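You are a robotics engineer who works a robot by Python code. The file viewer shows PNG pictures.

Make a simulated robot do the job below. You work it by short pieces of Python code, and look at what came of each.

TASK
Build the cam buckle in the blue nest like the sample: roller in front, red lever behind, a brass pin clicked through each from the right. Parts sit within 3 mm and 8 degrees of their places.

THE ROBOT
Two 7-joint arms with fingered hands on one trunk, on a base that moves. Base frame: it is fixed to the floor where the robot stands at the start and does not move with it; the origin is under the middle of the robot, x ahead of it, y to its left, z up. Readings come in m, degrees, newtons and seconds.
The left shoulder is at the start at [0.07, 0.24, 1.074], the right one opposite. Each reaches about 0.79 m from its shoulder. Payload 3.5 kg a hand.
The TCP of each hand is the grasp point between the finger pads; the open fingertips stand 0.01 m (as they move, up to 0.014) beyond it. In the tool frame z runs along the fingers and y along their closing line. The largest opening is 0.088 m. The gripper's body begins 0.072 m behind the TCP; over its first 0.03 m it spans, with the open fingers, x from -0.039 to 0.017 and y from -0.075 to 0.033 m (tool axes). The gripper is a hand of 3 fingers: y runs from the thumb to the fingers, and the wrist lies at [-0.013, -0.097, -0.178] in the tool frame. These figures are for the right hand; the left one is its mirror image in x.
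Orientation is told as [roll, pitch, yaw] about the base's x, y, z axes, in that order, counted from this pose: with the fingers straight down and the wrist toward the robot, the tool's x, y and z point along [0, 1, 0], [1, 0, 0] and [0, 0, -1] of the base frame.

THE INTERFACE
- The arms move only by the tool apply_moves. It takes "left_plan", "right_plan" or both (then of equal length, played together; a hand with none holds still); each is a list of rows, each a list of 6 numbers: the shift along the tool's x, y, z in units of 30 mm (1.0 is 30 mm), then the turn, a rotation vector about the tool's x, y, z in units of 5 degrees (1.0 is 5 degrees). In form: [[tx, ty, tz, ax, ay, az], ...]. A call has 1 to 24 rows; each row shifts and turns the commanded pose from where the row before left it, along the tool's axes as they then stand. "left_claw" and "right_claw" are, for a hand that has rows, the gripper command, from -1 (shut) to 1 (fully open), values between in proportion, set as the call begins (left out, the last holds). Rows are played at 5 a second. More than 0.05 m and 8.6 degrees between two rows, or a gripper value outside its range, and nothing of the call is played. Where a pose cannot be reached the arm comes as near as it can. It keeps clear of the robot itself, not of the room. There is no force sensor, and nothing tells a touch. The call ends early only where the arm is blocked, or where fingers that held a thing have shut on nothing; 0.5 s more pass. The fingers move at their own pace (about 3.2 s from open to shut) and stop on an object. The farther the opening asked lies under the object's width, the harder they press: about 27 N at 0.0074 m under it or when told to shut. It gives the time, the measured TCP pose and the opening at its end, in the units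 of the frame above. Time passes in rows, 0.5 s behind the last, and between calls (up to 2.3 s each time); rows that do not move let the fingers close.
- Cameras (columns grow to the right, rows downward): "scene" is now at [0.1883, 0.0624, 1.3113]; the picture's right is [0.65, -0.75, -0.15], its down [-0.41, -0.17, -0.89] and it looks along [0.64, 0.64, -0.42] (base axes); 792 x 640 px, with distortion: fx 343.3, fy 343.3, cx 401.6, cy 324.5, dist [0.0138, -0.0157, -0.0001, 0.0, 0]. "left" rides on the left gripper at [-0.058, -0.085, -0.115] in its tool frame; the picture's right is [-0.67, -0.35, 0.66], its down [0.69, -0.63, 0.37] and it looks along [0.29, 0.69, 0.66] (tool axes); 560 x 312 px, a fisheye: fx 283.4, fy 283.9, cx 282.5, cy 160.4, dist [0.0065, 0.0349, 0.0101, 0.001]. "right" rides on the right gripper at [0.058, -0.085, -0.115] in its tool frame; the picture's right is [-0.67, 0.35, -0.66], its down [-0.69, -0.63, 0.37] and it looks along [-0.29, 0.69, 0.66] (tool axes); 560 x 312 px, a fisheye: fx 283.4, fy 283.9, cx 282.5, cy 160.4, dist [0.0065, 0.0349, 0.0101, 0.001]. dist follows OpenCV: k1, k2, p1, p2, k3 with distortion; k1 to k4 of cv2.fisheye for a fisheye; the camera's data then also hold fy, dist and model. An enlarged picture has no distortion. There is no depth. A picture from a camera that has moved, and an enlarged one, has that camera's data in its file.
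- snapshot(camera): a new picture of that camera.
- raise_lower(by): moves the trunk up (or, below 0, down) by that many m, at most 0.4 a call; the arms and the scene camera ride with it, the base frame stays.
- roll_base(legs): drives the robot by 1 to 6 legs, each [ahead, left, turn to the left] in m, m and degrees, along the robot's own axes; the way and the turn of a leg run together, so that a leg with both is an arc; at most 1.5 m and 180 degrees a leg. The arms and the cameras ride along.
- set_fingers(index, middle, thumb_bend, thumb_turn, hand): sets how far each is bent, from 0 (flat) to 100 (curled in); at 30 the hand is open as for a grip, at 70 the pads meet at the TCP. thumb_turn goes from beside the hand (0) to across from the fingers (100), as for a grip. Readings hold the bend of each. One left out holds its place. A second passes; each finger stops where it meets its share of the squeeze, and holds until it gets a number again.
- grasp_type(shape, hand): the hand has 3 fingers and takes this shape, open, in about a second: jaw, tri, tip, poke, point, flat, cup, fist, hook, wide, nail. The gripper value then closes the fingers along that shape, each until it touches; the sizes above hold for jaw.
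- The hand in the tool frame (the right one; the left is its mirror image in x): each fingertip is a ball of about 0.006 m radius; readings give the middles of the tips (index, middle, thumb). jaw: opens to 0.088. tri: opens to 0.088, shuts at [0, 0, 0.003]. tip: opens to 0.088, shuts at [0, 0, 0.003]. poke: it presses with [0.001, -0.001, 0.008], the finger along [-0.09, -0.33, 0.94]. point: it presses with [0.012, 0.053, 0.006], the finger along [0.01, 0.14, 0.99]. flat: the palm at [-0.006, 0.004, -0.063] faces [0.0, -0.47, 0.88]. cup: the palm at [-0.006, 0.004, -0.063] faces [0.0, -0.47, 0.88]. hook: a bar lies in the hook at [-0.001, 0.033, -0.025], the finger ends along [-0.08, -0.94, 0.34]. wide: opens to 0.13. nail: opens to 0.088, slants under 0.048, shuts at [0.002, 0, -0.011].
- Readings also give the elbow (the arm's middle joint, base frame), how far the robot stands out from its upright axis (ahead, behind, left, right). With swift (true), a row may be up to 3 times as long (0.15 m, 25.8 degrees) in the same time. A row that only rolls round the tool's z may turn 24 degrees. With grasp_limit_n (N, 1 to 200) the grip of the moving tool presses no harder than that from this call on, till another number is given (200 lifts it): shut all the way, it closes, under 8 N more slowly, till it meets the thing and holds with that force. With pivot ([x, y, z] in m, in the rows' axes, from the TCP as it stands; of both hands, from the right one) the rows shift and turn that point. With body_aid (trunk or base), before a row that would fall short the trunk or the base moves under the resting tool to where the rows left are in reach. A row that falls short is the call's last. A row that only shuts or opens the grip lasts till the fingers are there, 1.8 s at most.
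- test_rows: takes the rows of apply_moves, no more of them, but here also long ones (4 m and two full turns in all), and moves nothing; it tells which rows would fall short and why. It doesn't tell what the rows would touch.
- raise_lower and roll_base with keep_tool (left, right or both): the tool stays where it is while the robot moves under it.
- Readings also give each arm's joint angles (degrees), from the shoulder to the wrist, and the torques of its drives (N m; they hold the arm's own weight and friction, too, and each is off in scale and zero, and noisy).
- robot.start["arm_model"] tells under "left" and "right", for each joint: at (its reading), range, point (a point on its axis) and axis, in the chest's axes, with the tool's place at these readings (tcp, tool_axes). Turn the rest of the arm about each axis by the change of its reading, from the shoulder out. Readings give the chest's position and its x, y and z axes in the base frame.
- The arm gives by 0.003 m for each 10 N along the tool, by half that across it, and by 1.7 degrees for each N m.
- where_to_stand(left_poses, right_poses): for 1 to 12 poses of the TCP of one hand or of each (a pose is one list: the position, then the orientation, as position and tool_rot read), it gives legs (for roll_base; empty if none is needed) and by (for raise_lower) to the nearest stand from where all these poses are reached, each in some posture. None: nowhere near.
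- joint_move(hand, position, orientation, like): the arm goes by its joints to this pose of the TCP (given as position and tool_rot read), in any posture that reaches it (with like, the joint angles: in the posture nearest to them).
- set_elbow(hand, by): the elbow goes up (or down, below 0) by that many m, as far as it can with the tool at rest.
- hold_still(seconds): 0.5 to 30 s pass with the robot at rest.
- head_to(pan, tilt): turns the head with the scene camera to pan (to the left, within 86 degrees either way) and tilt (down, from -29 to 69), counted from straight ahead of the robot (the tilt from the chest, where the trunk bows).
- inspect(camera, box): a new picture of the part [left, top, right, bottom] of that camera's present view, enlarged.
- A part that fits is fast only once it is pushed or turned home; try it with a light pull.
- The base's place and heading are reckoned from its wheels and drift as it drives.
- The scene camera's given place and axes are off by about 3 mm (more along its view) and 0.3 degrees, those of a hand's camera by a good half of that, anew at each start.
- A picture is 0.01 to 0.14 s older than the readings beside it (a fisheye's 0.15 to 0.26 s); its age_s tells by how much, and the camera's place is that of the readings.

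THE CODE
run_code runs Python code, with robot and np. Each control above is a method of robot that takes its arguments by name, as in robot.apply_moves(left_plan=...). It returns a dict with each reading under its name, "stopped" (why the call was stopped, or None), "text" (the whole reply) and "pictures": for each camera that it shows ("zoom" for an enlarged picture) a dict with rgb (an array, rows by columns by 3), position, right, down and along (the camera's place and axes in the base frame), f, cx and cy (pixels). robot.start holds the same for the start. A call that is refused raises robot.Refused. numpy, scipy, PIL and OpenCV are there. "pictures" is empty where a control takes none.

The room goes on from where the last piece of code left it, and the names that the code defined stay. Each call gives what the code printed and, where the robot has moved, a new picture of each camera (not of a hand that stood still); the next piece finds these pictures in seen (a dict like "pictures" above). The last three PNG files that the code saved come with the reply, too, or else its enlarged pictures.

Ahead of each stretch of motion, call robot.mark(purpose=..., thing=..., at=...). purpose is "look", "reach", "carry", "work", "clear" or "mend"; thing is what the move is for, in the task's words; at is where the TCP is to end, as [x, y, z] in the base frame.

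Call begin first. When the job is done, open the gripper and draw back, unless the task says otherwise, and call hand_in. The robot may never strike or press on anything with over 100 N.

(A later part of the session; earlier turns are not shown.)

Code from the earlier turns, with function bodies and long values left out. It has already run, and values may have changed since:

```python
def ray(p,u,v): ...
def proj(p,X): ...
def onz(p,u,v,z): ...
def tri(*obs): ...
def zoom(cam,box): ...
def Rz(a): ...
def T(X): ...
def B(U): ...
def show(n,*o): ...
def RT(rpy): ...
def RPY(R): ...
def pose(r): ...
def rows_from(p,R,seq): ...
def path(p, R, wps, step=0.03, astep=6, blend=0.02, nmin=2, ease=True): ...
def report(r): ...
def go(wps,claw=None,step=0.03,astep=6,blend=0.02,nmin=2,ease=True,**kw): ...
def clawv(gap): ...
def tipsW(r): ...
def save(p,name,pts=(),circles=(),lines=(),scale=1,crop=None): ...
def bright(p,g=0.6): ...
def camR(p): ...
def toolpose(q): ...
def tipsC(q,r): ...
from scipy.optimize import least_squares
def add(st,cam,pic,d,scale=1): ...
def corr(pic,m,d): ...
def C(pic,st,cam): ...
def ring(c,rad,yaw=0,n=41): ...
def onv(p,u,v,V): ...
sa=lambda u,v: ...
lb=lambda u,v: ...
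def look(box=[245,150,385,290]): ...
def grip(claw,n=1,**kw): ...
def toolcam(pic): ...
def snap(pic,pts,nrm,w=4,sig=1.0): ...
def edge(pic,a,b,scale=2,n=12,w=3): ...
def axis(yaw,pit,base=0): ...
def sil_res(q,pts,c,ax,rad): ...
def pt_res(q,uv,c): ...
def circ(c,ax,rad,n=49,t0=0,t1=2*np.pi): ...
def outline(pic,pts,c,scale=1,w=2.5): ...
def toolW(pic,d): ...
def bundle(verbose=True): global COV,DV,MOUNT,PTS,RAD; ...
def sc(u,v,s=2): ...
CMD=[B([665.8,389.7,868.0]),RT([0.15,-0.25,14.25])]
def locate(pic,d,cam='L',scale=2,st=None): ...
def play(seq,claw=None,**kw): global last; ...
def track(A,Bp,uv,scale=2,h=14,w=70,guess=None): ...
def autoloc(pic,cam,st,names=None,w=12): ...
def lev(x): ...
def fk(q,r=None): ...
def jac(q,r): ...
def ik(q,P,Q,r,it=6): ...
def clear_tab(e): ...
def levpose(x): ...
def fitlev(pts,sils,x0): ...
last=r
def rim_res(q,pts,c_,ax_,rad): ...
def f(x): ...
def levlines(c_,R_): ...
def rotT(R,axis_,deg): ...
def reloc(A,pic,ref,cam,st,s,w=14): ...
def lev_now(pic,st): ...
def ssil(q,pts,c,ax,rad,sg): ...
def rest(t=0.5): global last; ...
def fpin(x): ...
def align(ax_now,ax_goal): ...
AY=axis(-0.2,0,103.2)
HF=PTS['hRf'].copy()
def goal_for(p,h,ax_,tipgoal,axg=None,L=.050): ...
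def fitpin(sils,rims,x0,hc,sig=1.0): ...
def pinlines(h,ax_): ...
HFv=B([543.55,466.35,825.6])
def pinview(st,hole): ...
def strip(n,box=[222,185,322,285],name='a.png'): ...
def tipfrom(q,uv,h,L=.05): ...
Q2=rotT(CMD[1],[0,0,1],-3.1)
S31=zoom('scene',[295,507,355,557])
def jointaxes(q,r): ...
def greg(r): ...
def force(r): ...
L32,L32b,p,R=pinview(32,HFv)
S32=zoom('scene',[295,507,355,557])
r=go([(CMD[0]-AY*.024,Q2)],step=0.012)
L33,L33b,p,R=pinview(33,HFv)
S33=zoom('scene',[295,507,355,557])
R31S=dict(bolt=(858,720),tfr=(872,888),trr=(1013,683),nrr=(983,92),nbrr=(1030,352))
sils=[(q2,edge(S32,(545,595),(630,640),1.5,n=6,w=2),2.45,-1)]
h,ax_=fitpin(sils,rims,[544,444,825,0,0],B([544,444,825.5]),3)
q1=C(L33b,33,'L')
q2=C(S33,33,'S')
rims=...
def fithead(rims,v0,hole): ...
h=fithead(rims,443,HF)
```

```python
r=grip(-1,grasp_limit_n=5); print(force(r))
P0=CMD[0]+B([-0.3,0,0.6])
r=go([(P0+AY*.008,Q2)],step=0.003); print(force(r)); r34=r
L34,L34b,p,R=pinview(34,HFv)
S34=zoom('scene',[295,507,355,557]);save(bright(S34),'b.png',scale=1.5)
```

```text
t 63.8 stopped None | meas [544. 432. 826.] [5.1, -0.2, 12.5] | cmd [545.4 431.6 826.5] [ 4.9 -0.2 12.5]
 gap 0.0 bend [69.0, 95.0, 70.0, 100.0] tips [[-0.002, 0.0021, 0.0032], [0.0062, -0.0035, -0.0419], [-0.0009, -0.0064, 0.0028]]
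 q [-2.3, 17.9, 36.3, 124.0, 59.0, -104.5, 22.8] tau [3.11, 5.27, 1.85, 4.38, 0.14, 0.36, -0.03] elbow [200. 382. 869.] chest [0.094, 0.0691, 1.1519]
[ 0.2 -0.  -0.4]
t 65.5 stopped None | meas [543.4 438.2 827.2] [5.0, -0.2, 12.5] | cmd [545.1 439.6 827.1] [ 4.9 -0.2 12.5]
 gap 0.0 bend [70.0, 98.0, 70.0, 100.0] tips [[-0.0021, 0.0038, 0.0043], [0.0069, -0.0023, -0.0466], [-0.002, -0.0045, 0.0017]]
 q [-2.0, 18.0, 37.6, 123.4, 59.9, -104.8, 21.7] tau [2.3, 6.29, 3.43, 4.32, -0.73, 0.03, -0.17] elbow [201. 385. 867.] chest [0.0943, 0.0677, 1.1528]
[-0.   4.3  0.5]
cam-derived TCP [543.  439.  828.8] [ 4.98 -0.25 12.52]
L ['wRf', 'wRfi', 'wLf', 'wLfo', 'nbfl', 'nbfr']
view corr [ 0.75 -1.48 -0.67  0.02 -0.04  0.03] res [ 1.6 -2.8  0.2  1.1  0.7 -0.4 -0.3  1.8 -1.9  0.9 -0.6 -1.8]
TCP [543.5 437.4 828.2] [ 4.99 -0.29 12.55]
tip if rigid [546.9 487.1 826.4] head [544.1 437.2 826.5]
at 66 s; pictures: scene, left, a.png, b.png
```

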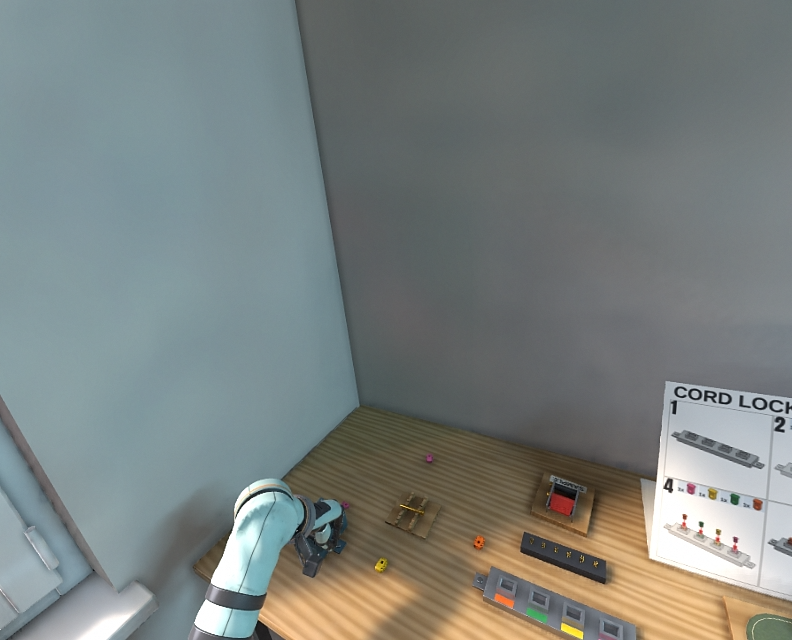

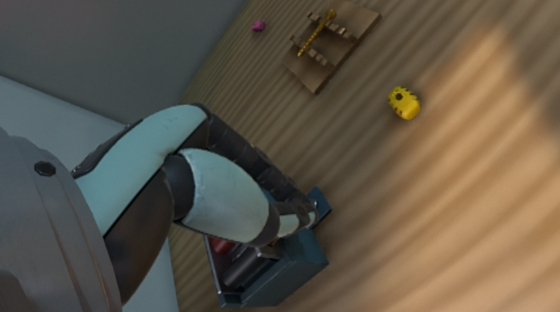

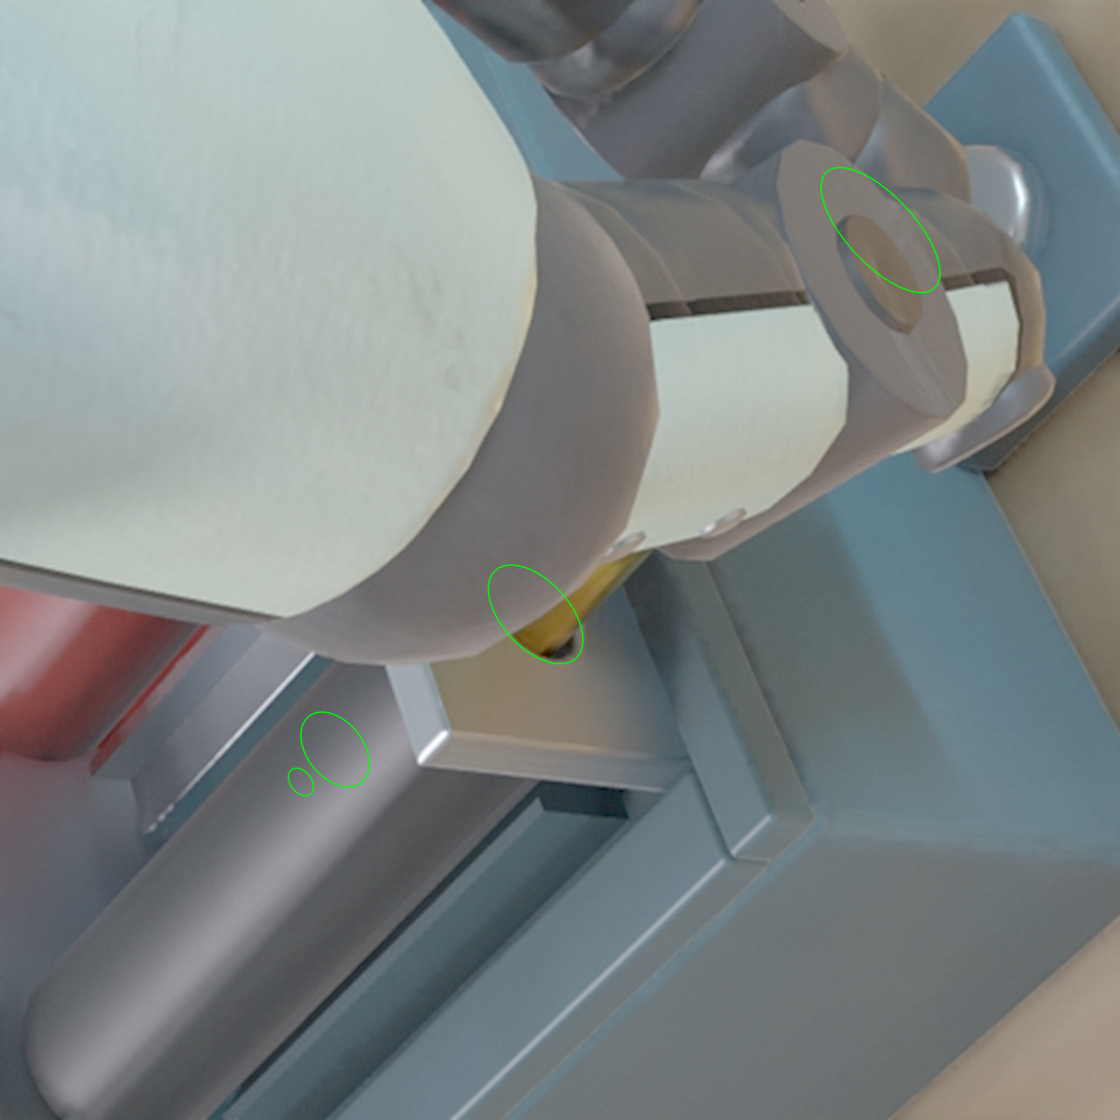

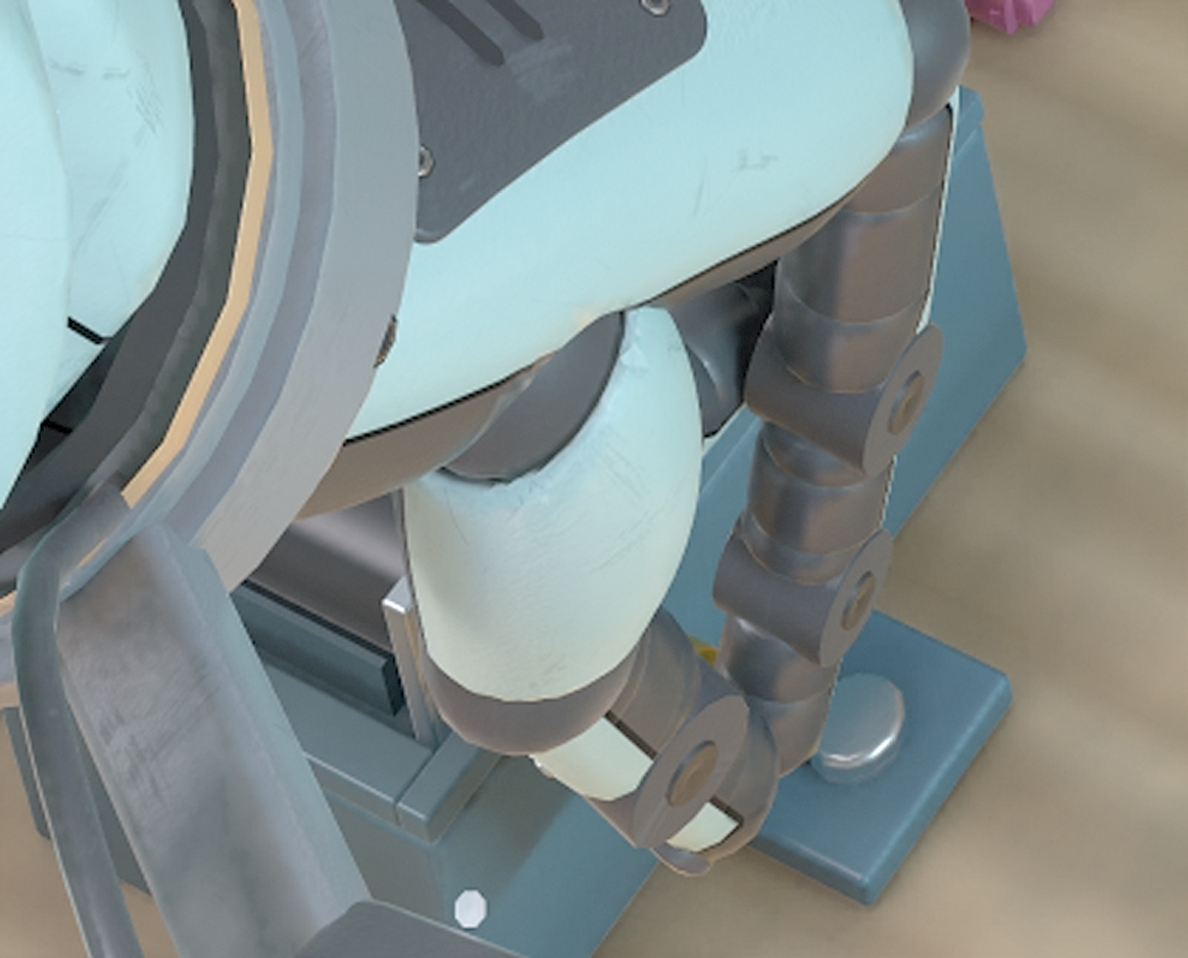

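```python
import inspect as _i
s=robot.snapshot(camera='left')
from PIL import Image
Image.fromarray(s['pictures']['left']['rgb']).resize((1120,624)).save('a.png')
z=robot.inspect(camera='scene',box=[285,497,365,567])
Image.fromarray(z['pictures']['zoom']['rgb']).save('b.png')
z=robot.inspect(camera='left',box=[200,100,380,260])
Image.fromarray(z['pictures']['zoom']['rgb']).save('c.png')
print(s['text'])
```

```text
taken
at 66 s; pictures: a.png, b.png, c.png
```

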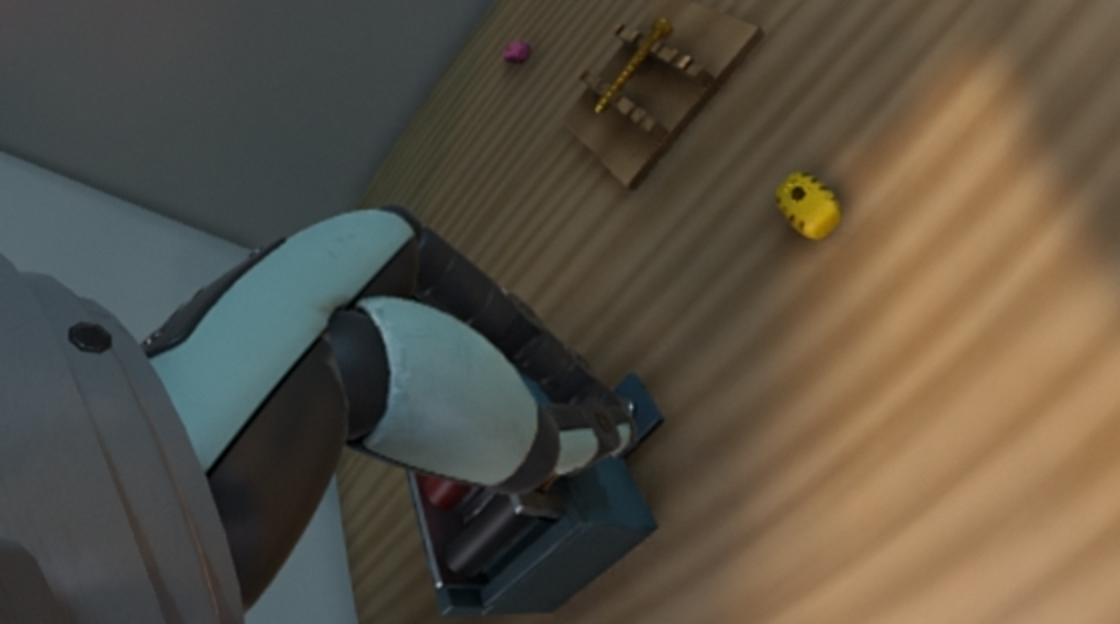

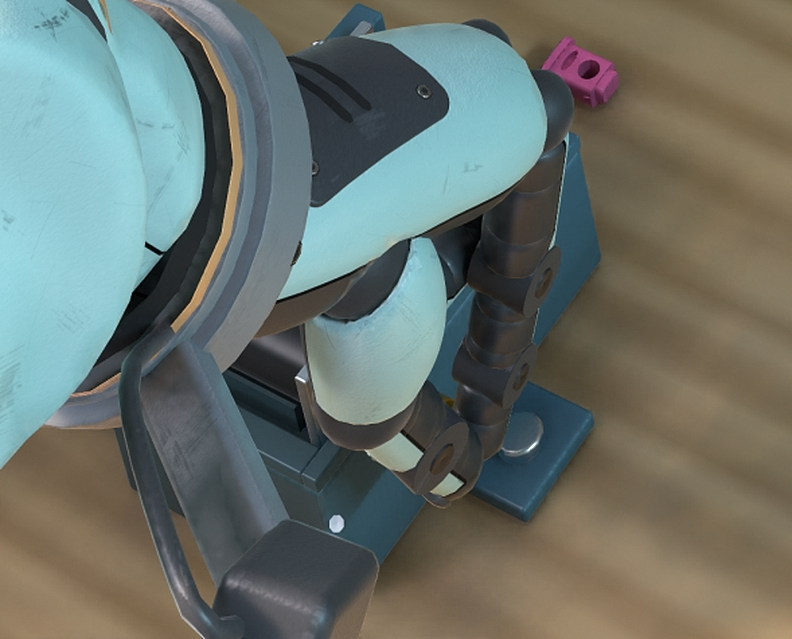

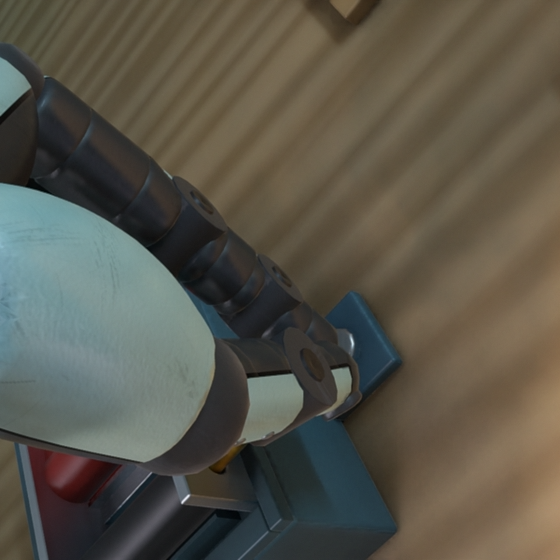

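```python
print(last['left_fingertips'],force(last),np.round(T(CMD[0]),1))
robot.mark(purpose='work',thing='brass pin through the roller',at=list(map(float,B([543.5,458,828]))))
def push(d,n=1):
    r=play([(CMD[0]+AY*d/1000*(i+1)/n,CMD[1].copy()) for i in range(n)])
    print('F',force(r),'tips',r['left_fingertips'],'cmd',np.round(T(CMD[0]),1))
    return r
r=push(3,2)
z=zoom('left',[222,185,322,285]);save(bright(z,.6),'a.png',scale=1.5)
z=zoom('scene',[295,507,355,557]);save(z,'b.png')
```

```text
[[-0.0021, 0.0038, 0.0043], [0.0069, -0.0023, -0.0466], [-0.002, -0.0045, 0.0017]] [-0.   4.3  0.5] [545.1 439.6 827.1]
t 66.4 stopped None | meas [543.8 438.9 828.5] [4.9, -0.2, 12.4] | cmd [545.1 442.6 827.1] [ 4.9 -0.2 12.5]
 gap 0.0 bend [68.0, 99.0, 70.0, 100.0] tips [[-0.0004, 0.0039, 0.0041], [0.0071, -0.0014, -0.0468], [-0.0019, -0.0036, 0.0026]]
 q [-2.1, 18.2, 37.9, 123.2, 60.4, -104.7, 21.5] tau [1.36, 7.94, 5.5, 3.45, -1.63, -0.38, -0.36] elbow [198. 384. 868.] chest [0.0952, 0.0669, 1.1529]
F [-0.1  9.2  0.6] tips [[-0.0004, 0.0039, 0.0041], [0.0071, -0.0014, -0.0468], [-0.0019, -0.0036, 0.0026]] cmd [545.1 442.6 827.1]
at 66 s; pictures: scene, a.png, b.png
```

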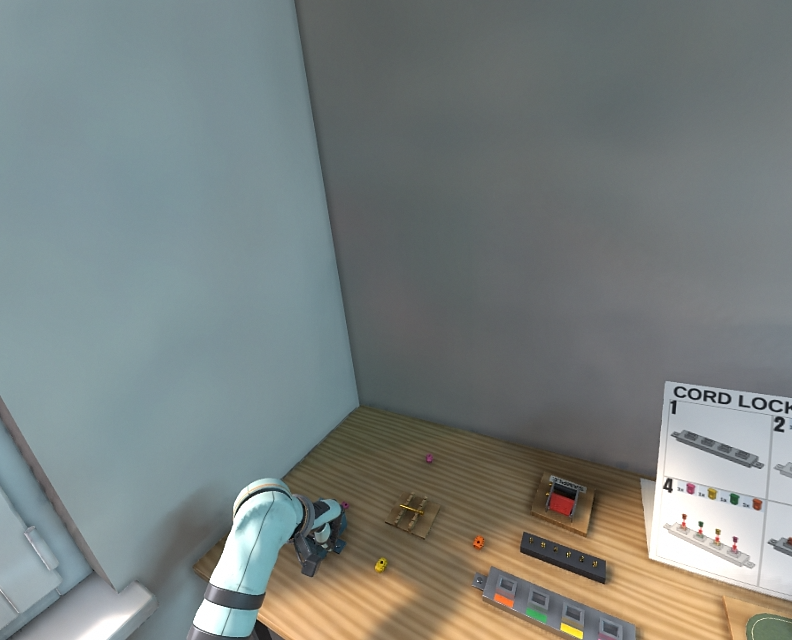

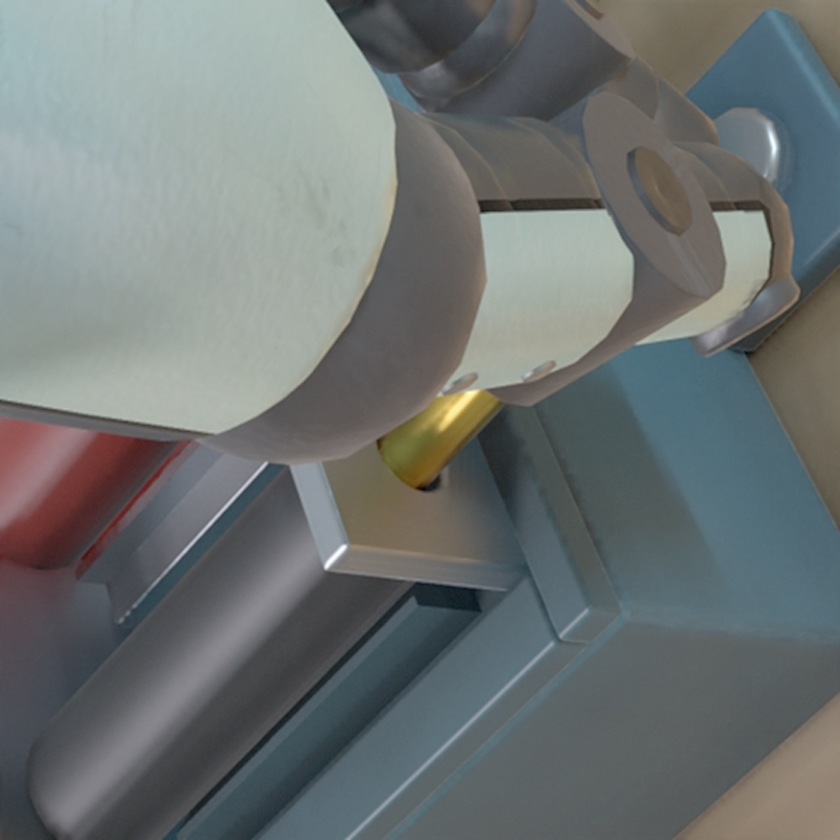

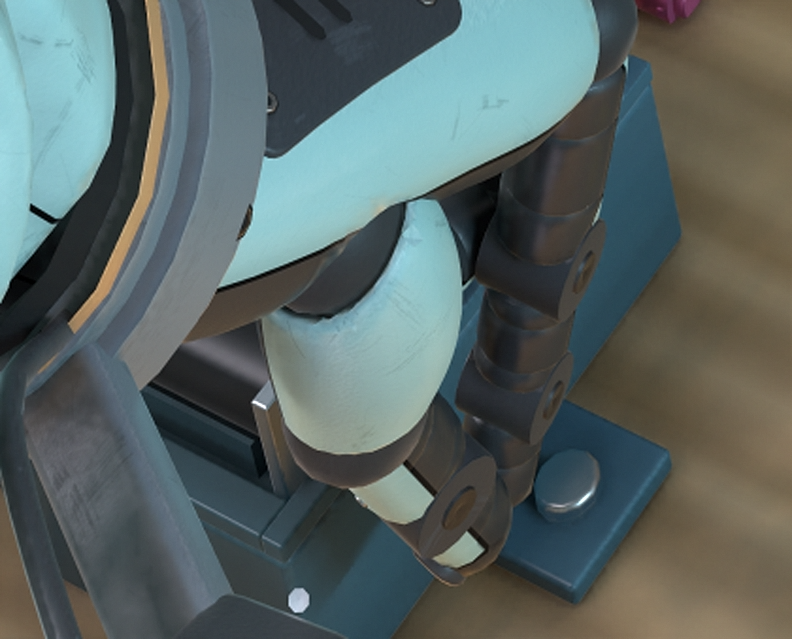

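```python
zA=z
r=push(3,2)
z=zoom('left',[222,185,322,285]);save(bright(z,.6),'a.png',scale=1.5)
z=zoom('scene',[295,507,355,557]);save(z,'b.png')
```

```text
t 67.3 stopped None | meas [544.4 443.  826.7] [4.9, -0.2, 12.4] | cmd [545.1 445.6 827.1] [ 4.9 -0.2 12.5]
 gap 0.0 bend [69.0, 96.0, 70.0, 100.0] tips [[-0.0004, 0.0039, 0.0041], [0.0063, -0.0029, -0.0446], [-0.0019, -0.0036, 0.0026]]
 q [-2.0, 18.5, 38.2, 122.7, 60.6, -104.4, 21.1] tau [1.58, 8.1, 5.13, 3.68, -1.35, -0.31, -0.32] elbow [198. 386. 868.] chest [0.0951, 0.0673, 1.1529]
F [-0.8  7.8  1.2] tips [[-0.0004, 0.0039, 0.0041], [0.0063, -0.0029, -0.0446], [-0.0019, -0.0036, 0.0026]] cmd [545.1 445.6 827.1]
at 67 s; pictures: scene, left, a.png, b.png
```

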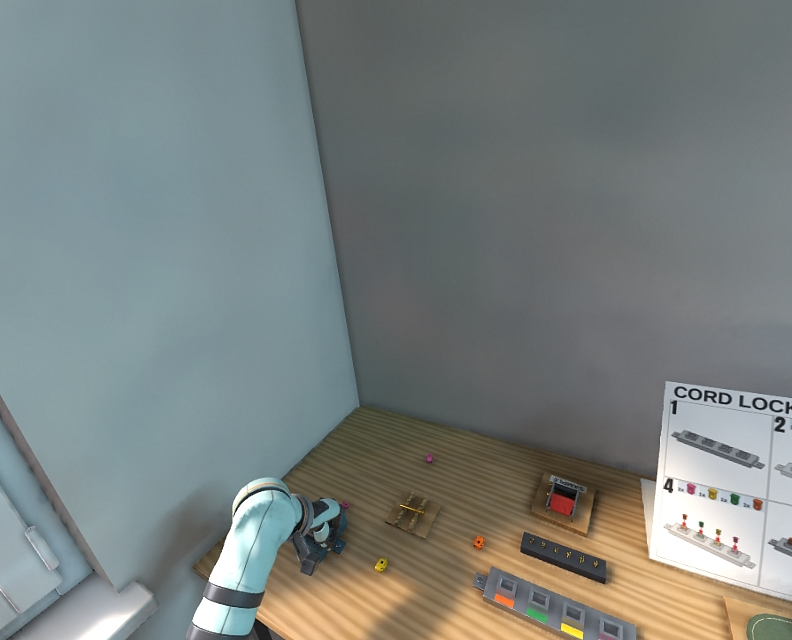

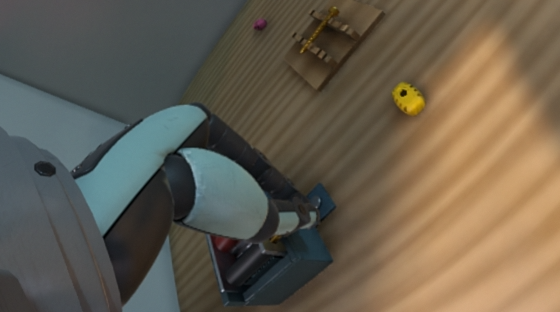

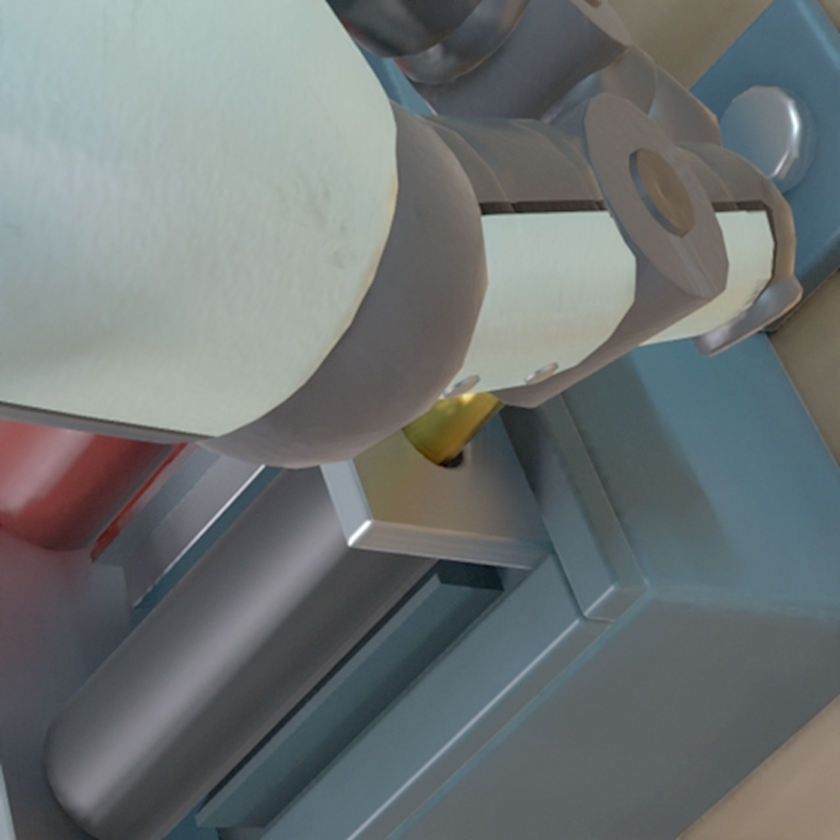

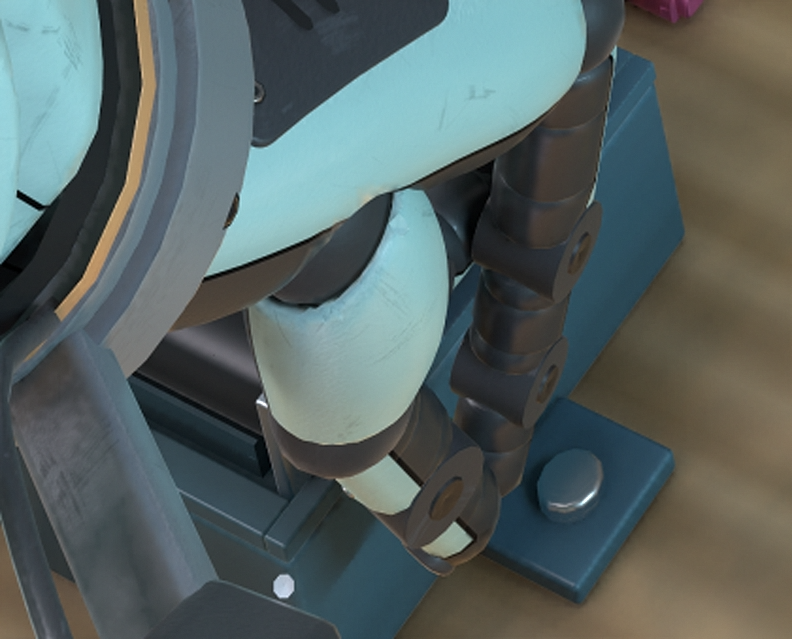

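```python
p0=CMD[0].copy();d=AY*0.009+B([0,0,0.7])
r=play([(p0+d*(i+1)/4,CMD[1].copy()) for i in range(4)])
print('F',force(r),'tips',r['left_fingertips'])
z=zoom('left',[222,185,322,285]);save(bright(z,.6),'a.png',scale=1.5)
z=zoom('scene',[295,507,355,557]);save(z,'b.png')
```

```text
t 68.6 stopped None | meas [544.9 451.6 827.5] [4.9, -0.2, 12.5] | cmd [545.1 454.6 827.8] [ 4.9 -0.2 12.5]
 gap 0.0 bend [69.0, 96.0, 70.0, 100.0] tips [[-0.002, 0.0034, 0.0046], [0.0073, -0.0028, -0.0432], [-0.003, -0.005, 0.0024]]
 q [-2.3, 19.4, 39.2, 121.6, 61.7, -103.8, 20.2] tau [1.64, 8.28, 5.2, 3.47, -1.25, -0.24, -0.31] elbow [199. 392. 871.] chest [0.0951, 0.0673, 1.1529]
F [-0.6  7.4  1. ] tips [[-0.002, 0.0034, 0.0046], [0.0073, -0.0028, -0.0432], [-0.003, -0.005, 0.0024]]
at 69 s; pictures: scene, left, a.png, b.png
```

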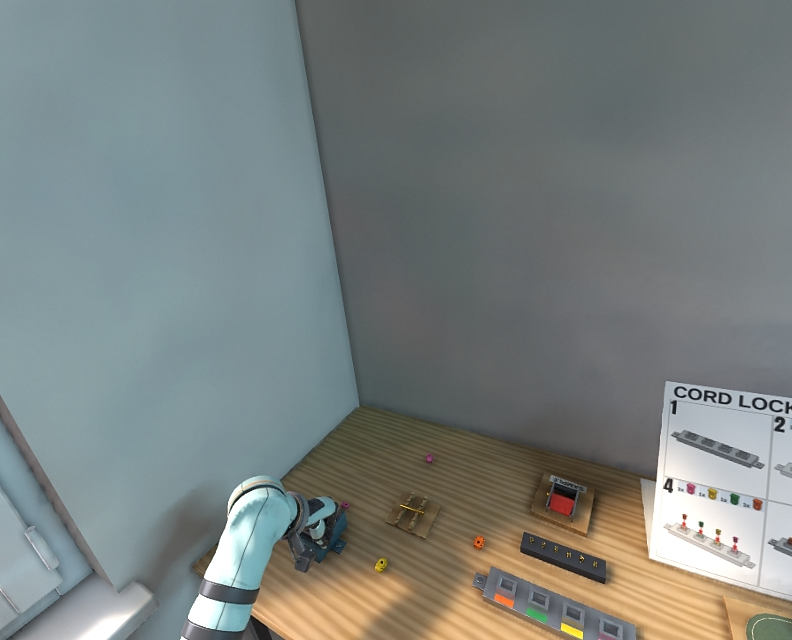

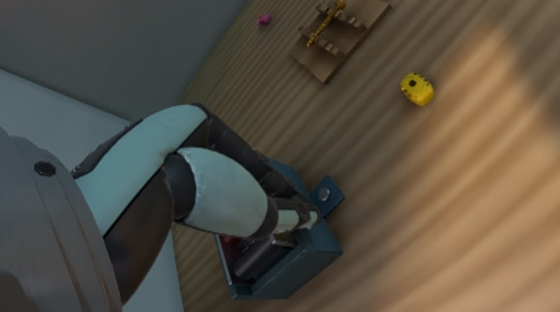

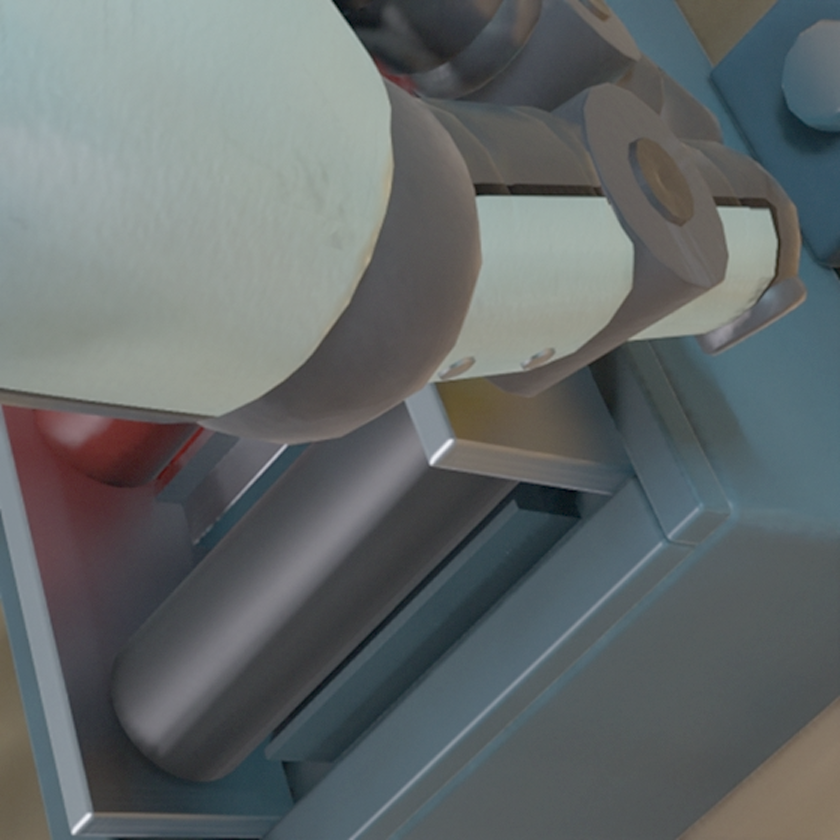

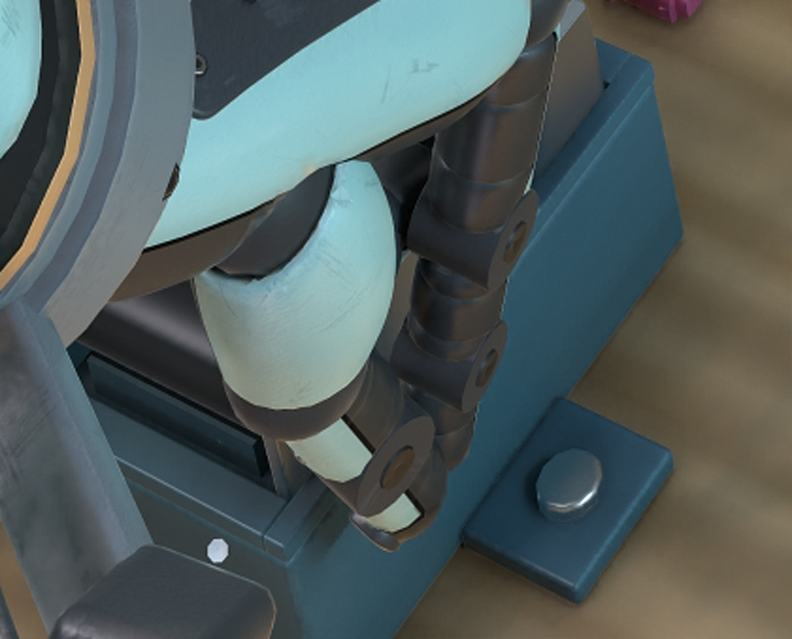

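```python
p0=CMD[0].copy();d=AY*0.006+B([-0.6,0,0.3])
r=play([(p0+d*(i+1)/3,CMD[1].copy()) for i in range(3)])
print('F',force(r),'tips',r['left_fingertips'])
z=zoom('left',[222,185,322,285]);save(bright(z,.6),'a.png',scale=1.5)
z=zoom('scene',[295,507,355,557]);save(z,'b.png')
```

```text
t 69.7 stopped None | meas [544.3 457.1 828.1] [4.9, -0.2, 12.4] | cmd [544.6 460.6 828.1] [ 4.9 -0.2 12.5]
 gap 0.0 bend [68.0, 96.0, 70.0, 100.0] tips [[-0.0021, 0.0033, 0.0032], [0.0068, -0.0028, -0.0434], [-0.003, -0.005, 0.0024]]
 q [-2.5, 20.1, 39.9, 120.9, 62.4, -103.5, 19.6] tau [1.68, 8.35, 5.19, 3.69, -1.38, -0.23, -0.31] elbow [202. 397. 874.] chest [0.0953, 0.0674, 1.1529]
F [-0.3  7.9  1. ] tips [[-0.0021, 0.0033, 0.0032], [0.0068, -0.0028, -0.0434], [-0.003, -0.005, 0.0024]]
at 70 s; pictures: scene, left, a.png, b.png
```

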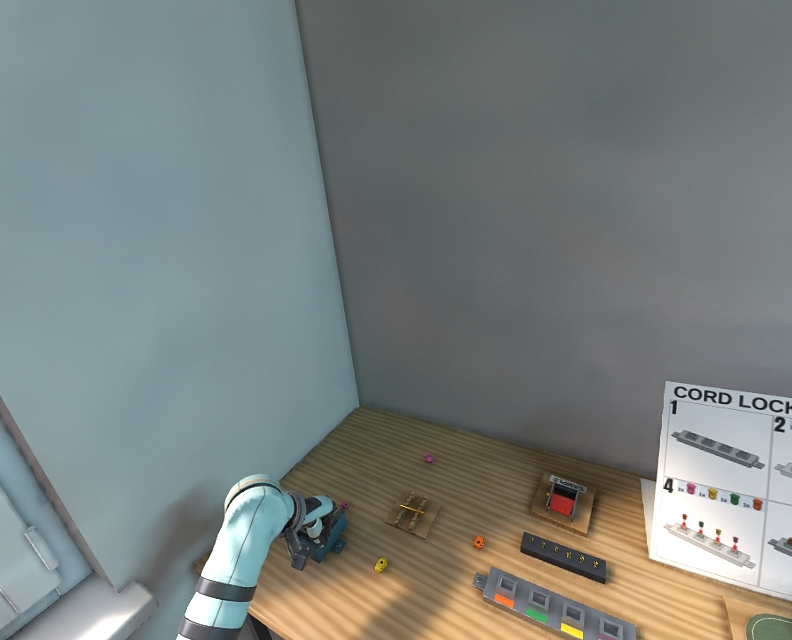

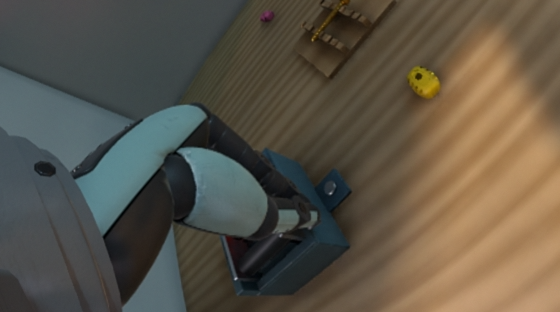

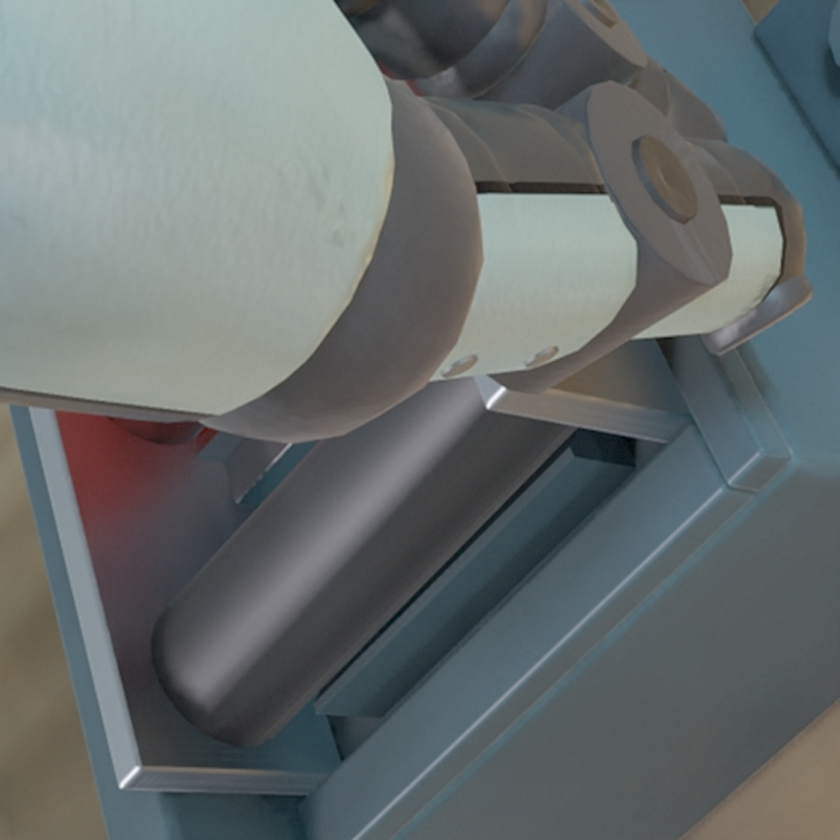

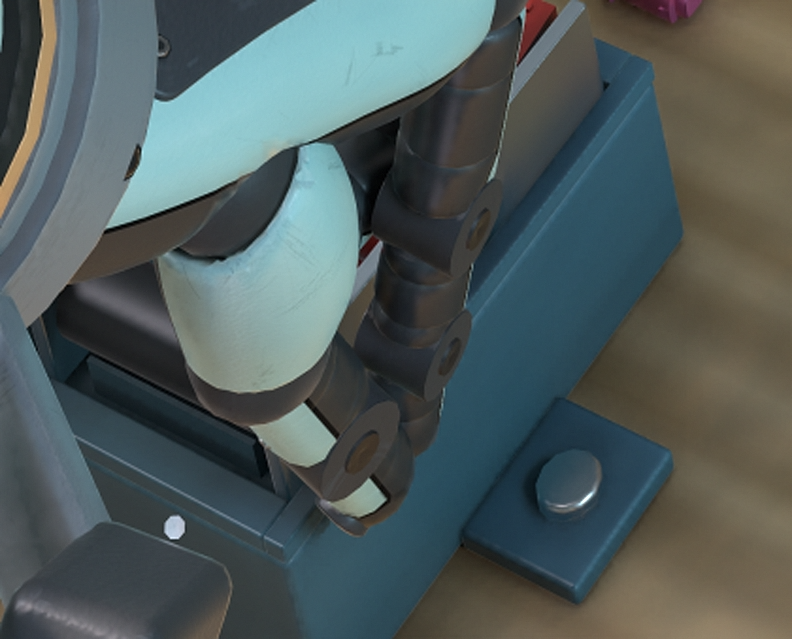

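```python
r=push(3.5,2)
z=zoom('left',[222,185,322,285]);save(bright(z,.6),'a.png',scale=1.5)
z=zoom('scene',[295,507,355,557]);save(z,'b.png')
```

```text
t 70.5 stopped None | meas [545.2 459.9 828.4] [4.9, -0.2, 12.3] | cmd [544.6 464.1 828.1] [ 4.9 -0.2 12.5]
 gap 0.0 bend [69.0, 95.0, 70.0, 100.0] tips [[-0.0022, 0.0031, 0.0032], [0.0076, -0.0027, -0.0429], [-0.0037, -0.0059, 0.0039]]
 q [-2.5, 20.4, 40.2, 120.5, 62.8, -103.3, 19.3] tau [1.48, 9.33, 6.44, 3.29, -1.97, -0.34, -0.44] elbow [199. 396. 873.] chest [0.0953, 0.0665, 1.1529]
F [ 0.5 11.2  1.2] tips [[-0.0022, 0.0031, 0.0032], [0.0076, -0.0027, -0.0429], [-0.0037, -0.0059, 0.0039]] cmd [544.6 464.1 828.1]
at 71 s; pictures: scene, a.png, b.png
```

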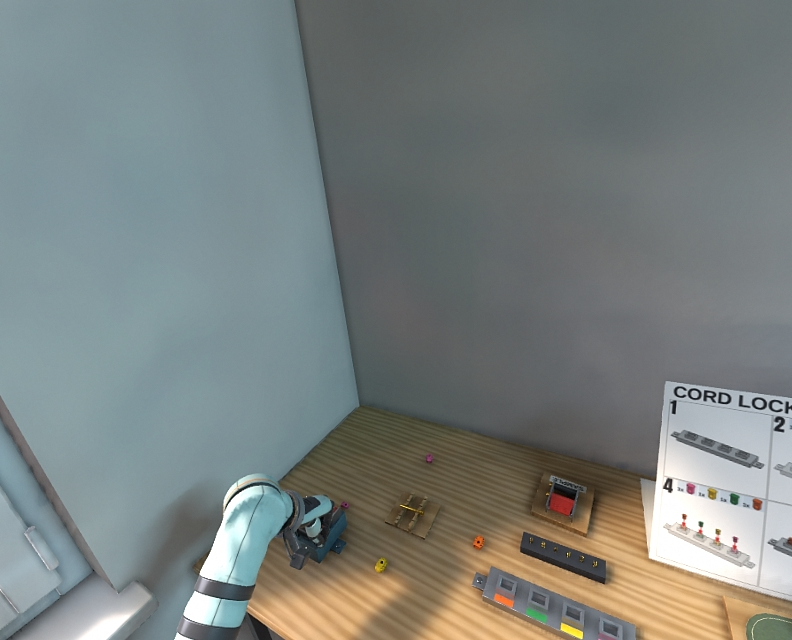

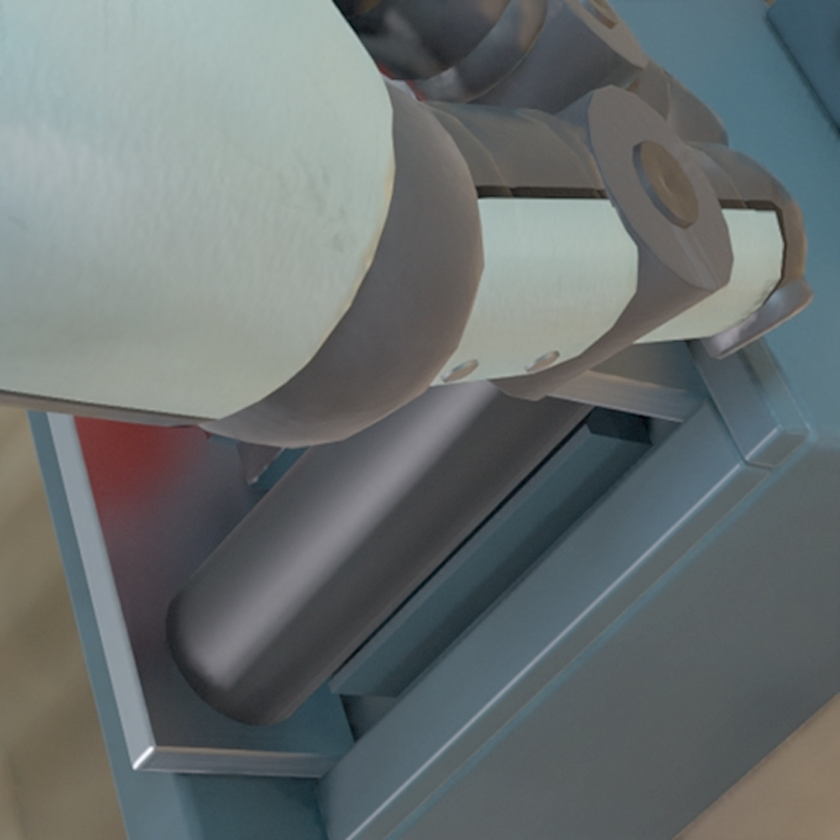

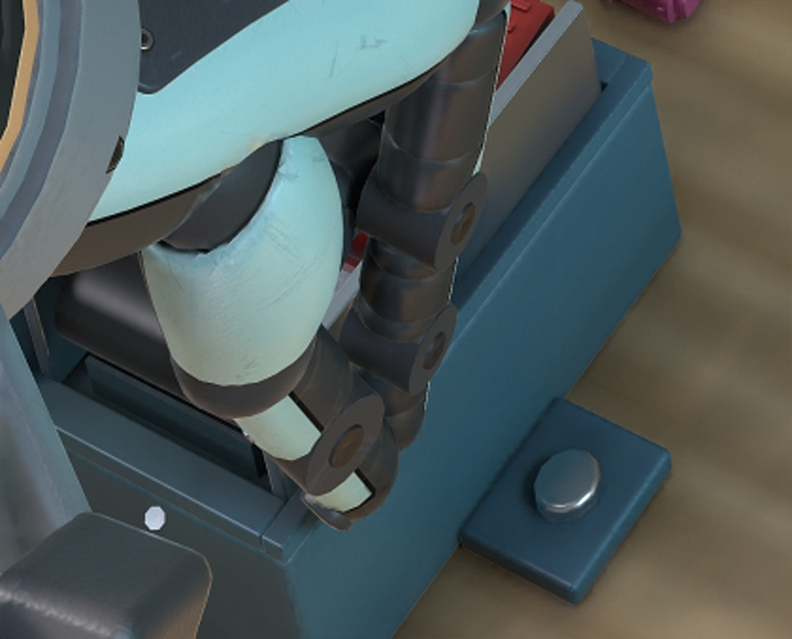

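```python
r=push(2.5,2)
z=zoom('left',[222,185,322,285]);save(bright(z,.6),'a.png',scale=1.5)
z=zoom('scene',[295,507,355,557]);save(z,'b.png')
```

```text
t 71.1 stopped None | meas [545.1 460.3 828.7] [4.8, -0.2, 12.3] | cmd [544.6 466.6 828.1] [ 4.9 -0.2 12.5]
 gap 0.0 bend [69.0, 95.0, 70.0, 100.0] tips [[-0.0014, 0.0027, 0.0037], [0.0069, -0.003, -0.0422], [-0.0026, -0.0047, 0.0027]]
 q [-2.6, 20.5, 40.4, 120.3, 63.1, -103.1, 19.1] tau [0.43, 10.62, 8.22, 2.65, -2.73, -0.59, -0.58] elbow [198. 397. 873.] chest [0.0941, 0.0663, 1.1522]
F [ 0.6 15.3  1.8] tips [[-0.0014, 0.0027, 0.0037], [0.0069, -0.003, -0.0422], [-0.0026, -0.0047, 0.0027]] cmd [544.6 466.6 828.1]
at 71 s; pictures: scene, a.png, b.png
```

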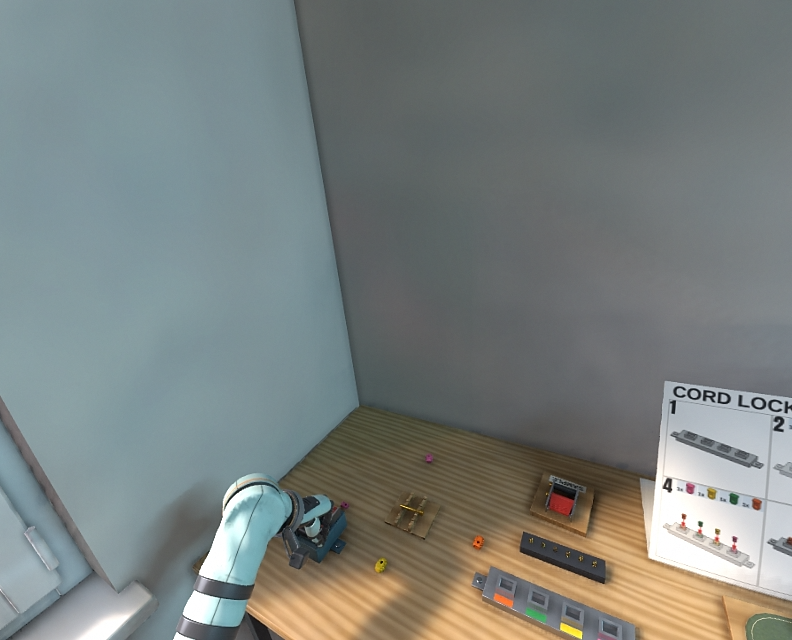

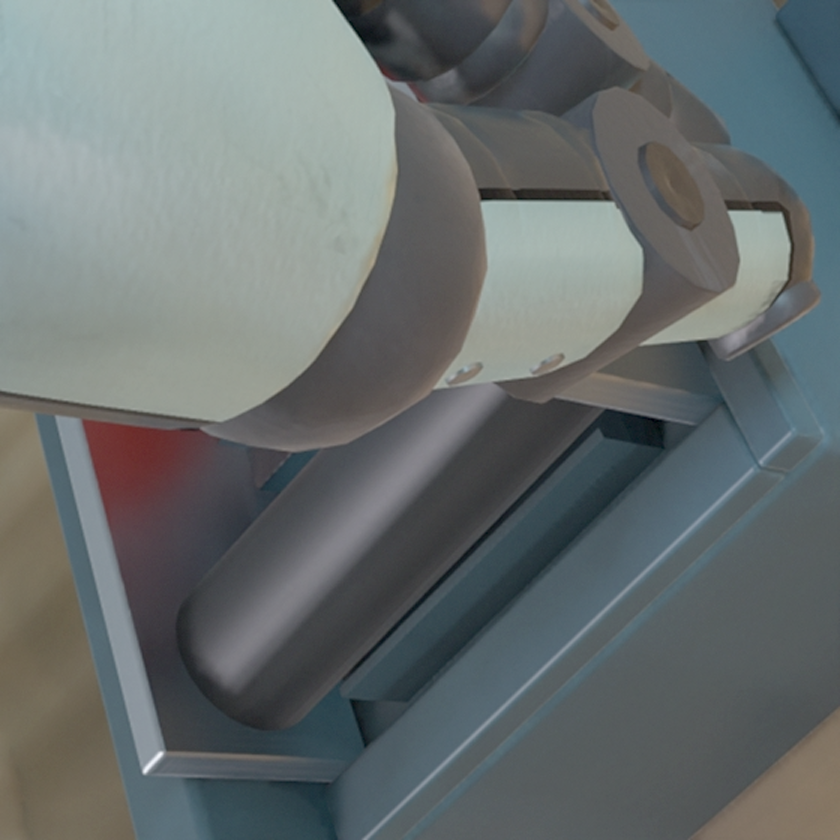

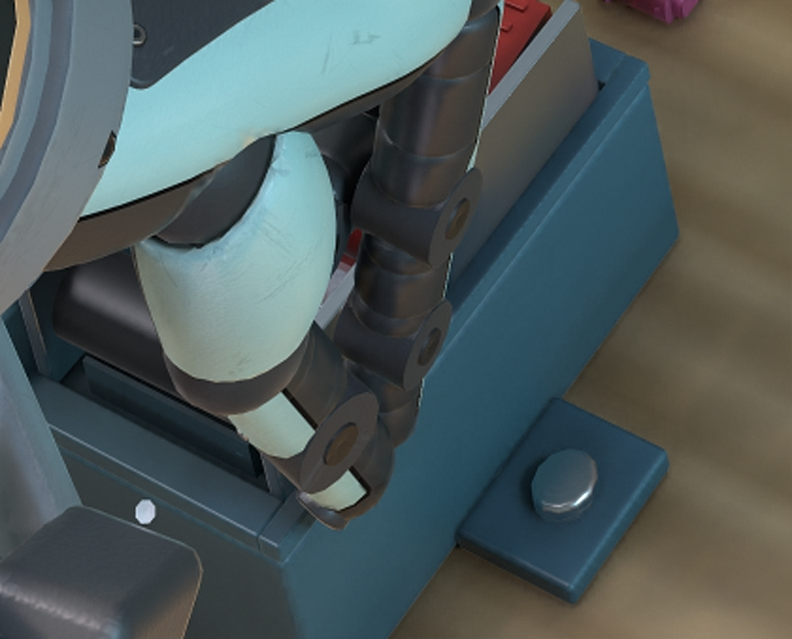

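```python
P=B([548,432,834]);robot.mark(purpose='clear',thing='brass pin through the roller',at=list(map(float,P)))
r=go([(CMD[0]-AY*0.018,CMD[1]),(P,CMD[1])],claw=clawv(0.015),step=0.01,blend=0.008)
print(force(r))
r=rest()
L35=look([190,140,362,312])
z=zoom('left',[222,185,322,285]);save(bright(z,.6),'a.png',scale=1.5)
z2=zoom('scene',[295,507,355,557]);save(z2,'b.png')
```

```text
t 72.8 stopped None | meas [546.5 431.4 834.1] [5.1, -0.3, 12.5] | cmd [548. 432. 834.] [ 4.9 -0.2 12.5]
 gap 0.0169 bend [63.0, 93.0, 62.0, 100.0] tips [[0.0001, 0.0126, 0.0024], [0.0069, -0.0028, -0.04], [0.0001, -0.0144, 0.002]]
 q [-1.5, 18.9, 36.4, 124.4, 60.2, -106.5, 24.5] tau [3.15, 5.14, 1.88, 4.61, 0.11, 0.39, -0.02] elbow [207. 386. 870.] chest [0.0955, 0.0684, 1.1526]
[0.1 0.  0.1]
t 73.3 stopped None | meas [546.4 431.3 834. ] [5.1, -0.3, 12.5] | cmd [548. 432. 834.] [ 4.9 -0.2 12.5]
 gap 0.0169 bend [63.0, 93.0, 62.0, 100.0] tips [[0.0001, 0.0126, 0.0024], [0.0069, -0.0028, -0.04], [0.0001, -0.0144, 0.002]]
 q [-1.5, 18.8, 36.4, 124.4, 60.2, -106.5, 24.5] tau [3.35, 5.56, 1.97, 4.15, 0.15, 0.33, -0.04] elbow [207. 386. 870.] chest [0.0954, 0.0684, 1.1526]
cam-derived TCP [546.2 430.8 835.7] [ 5.01 -0.11 12.52]
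at 73 s; pictures: scene, left, a.png, b.png
```

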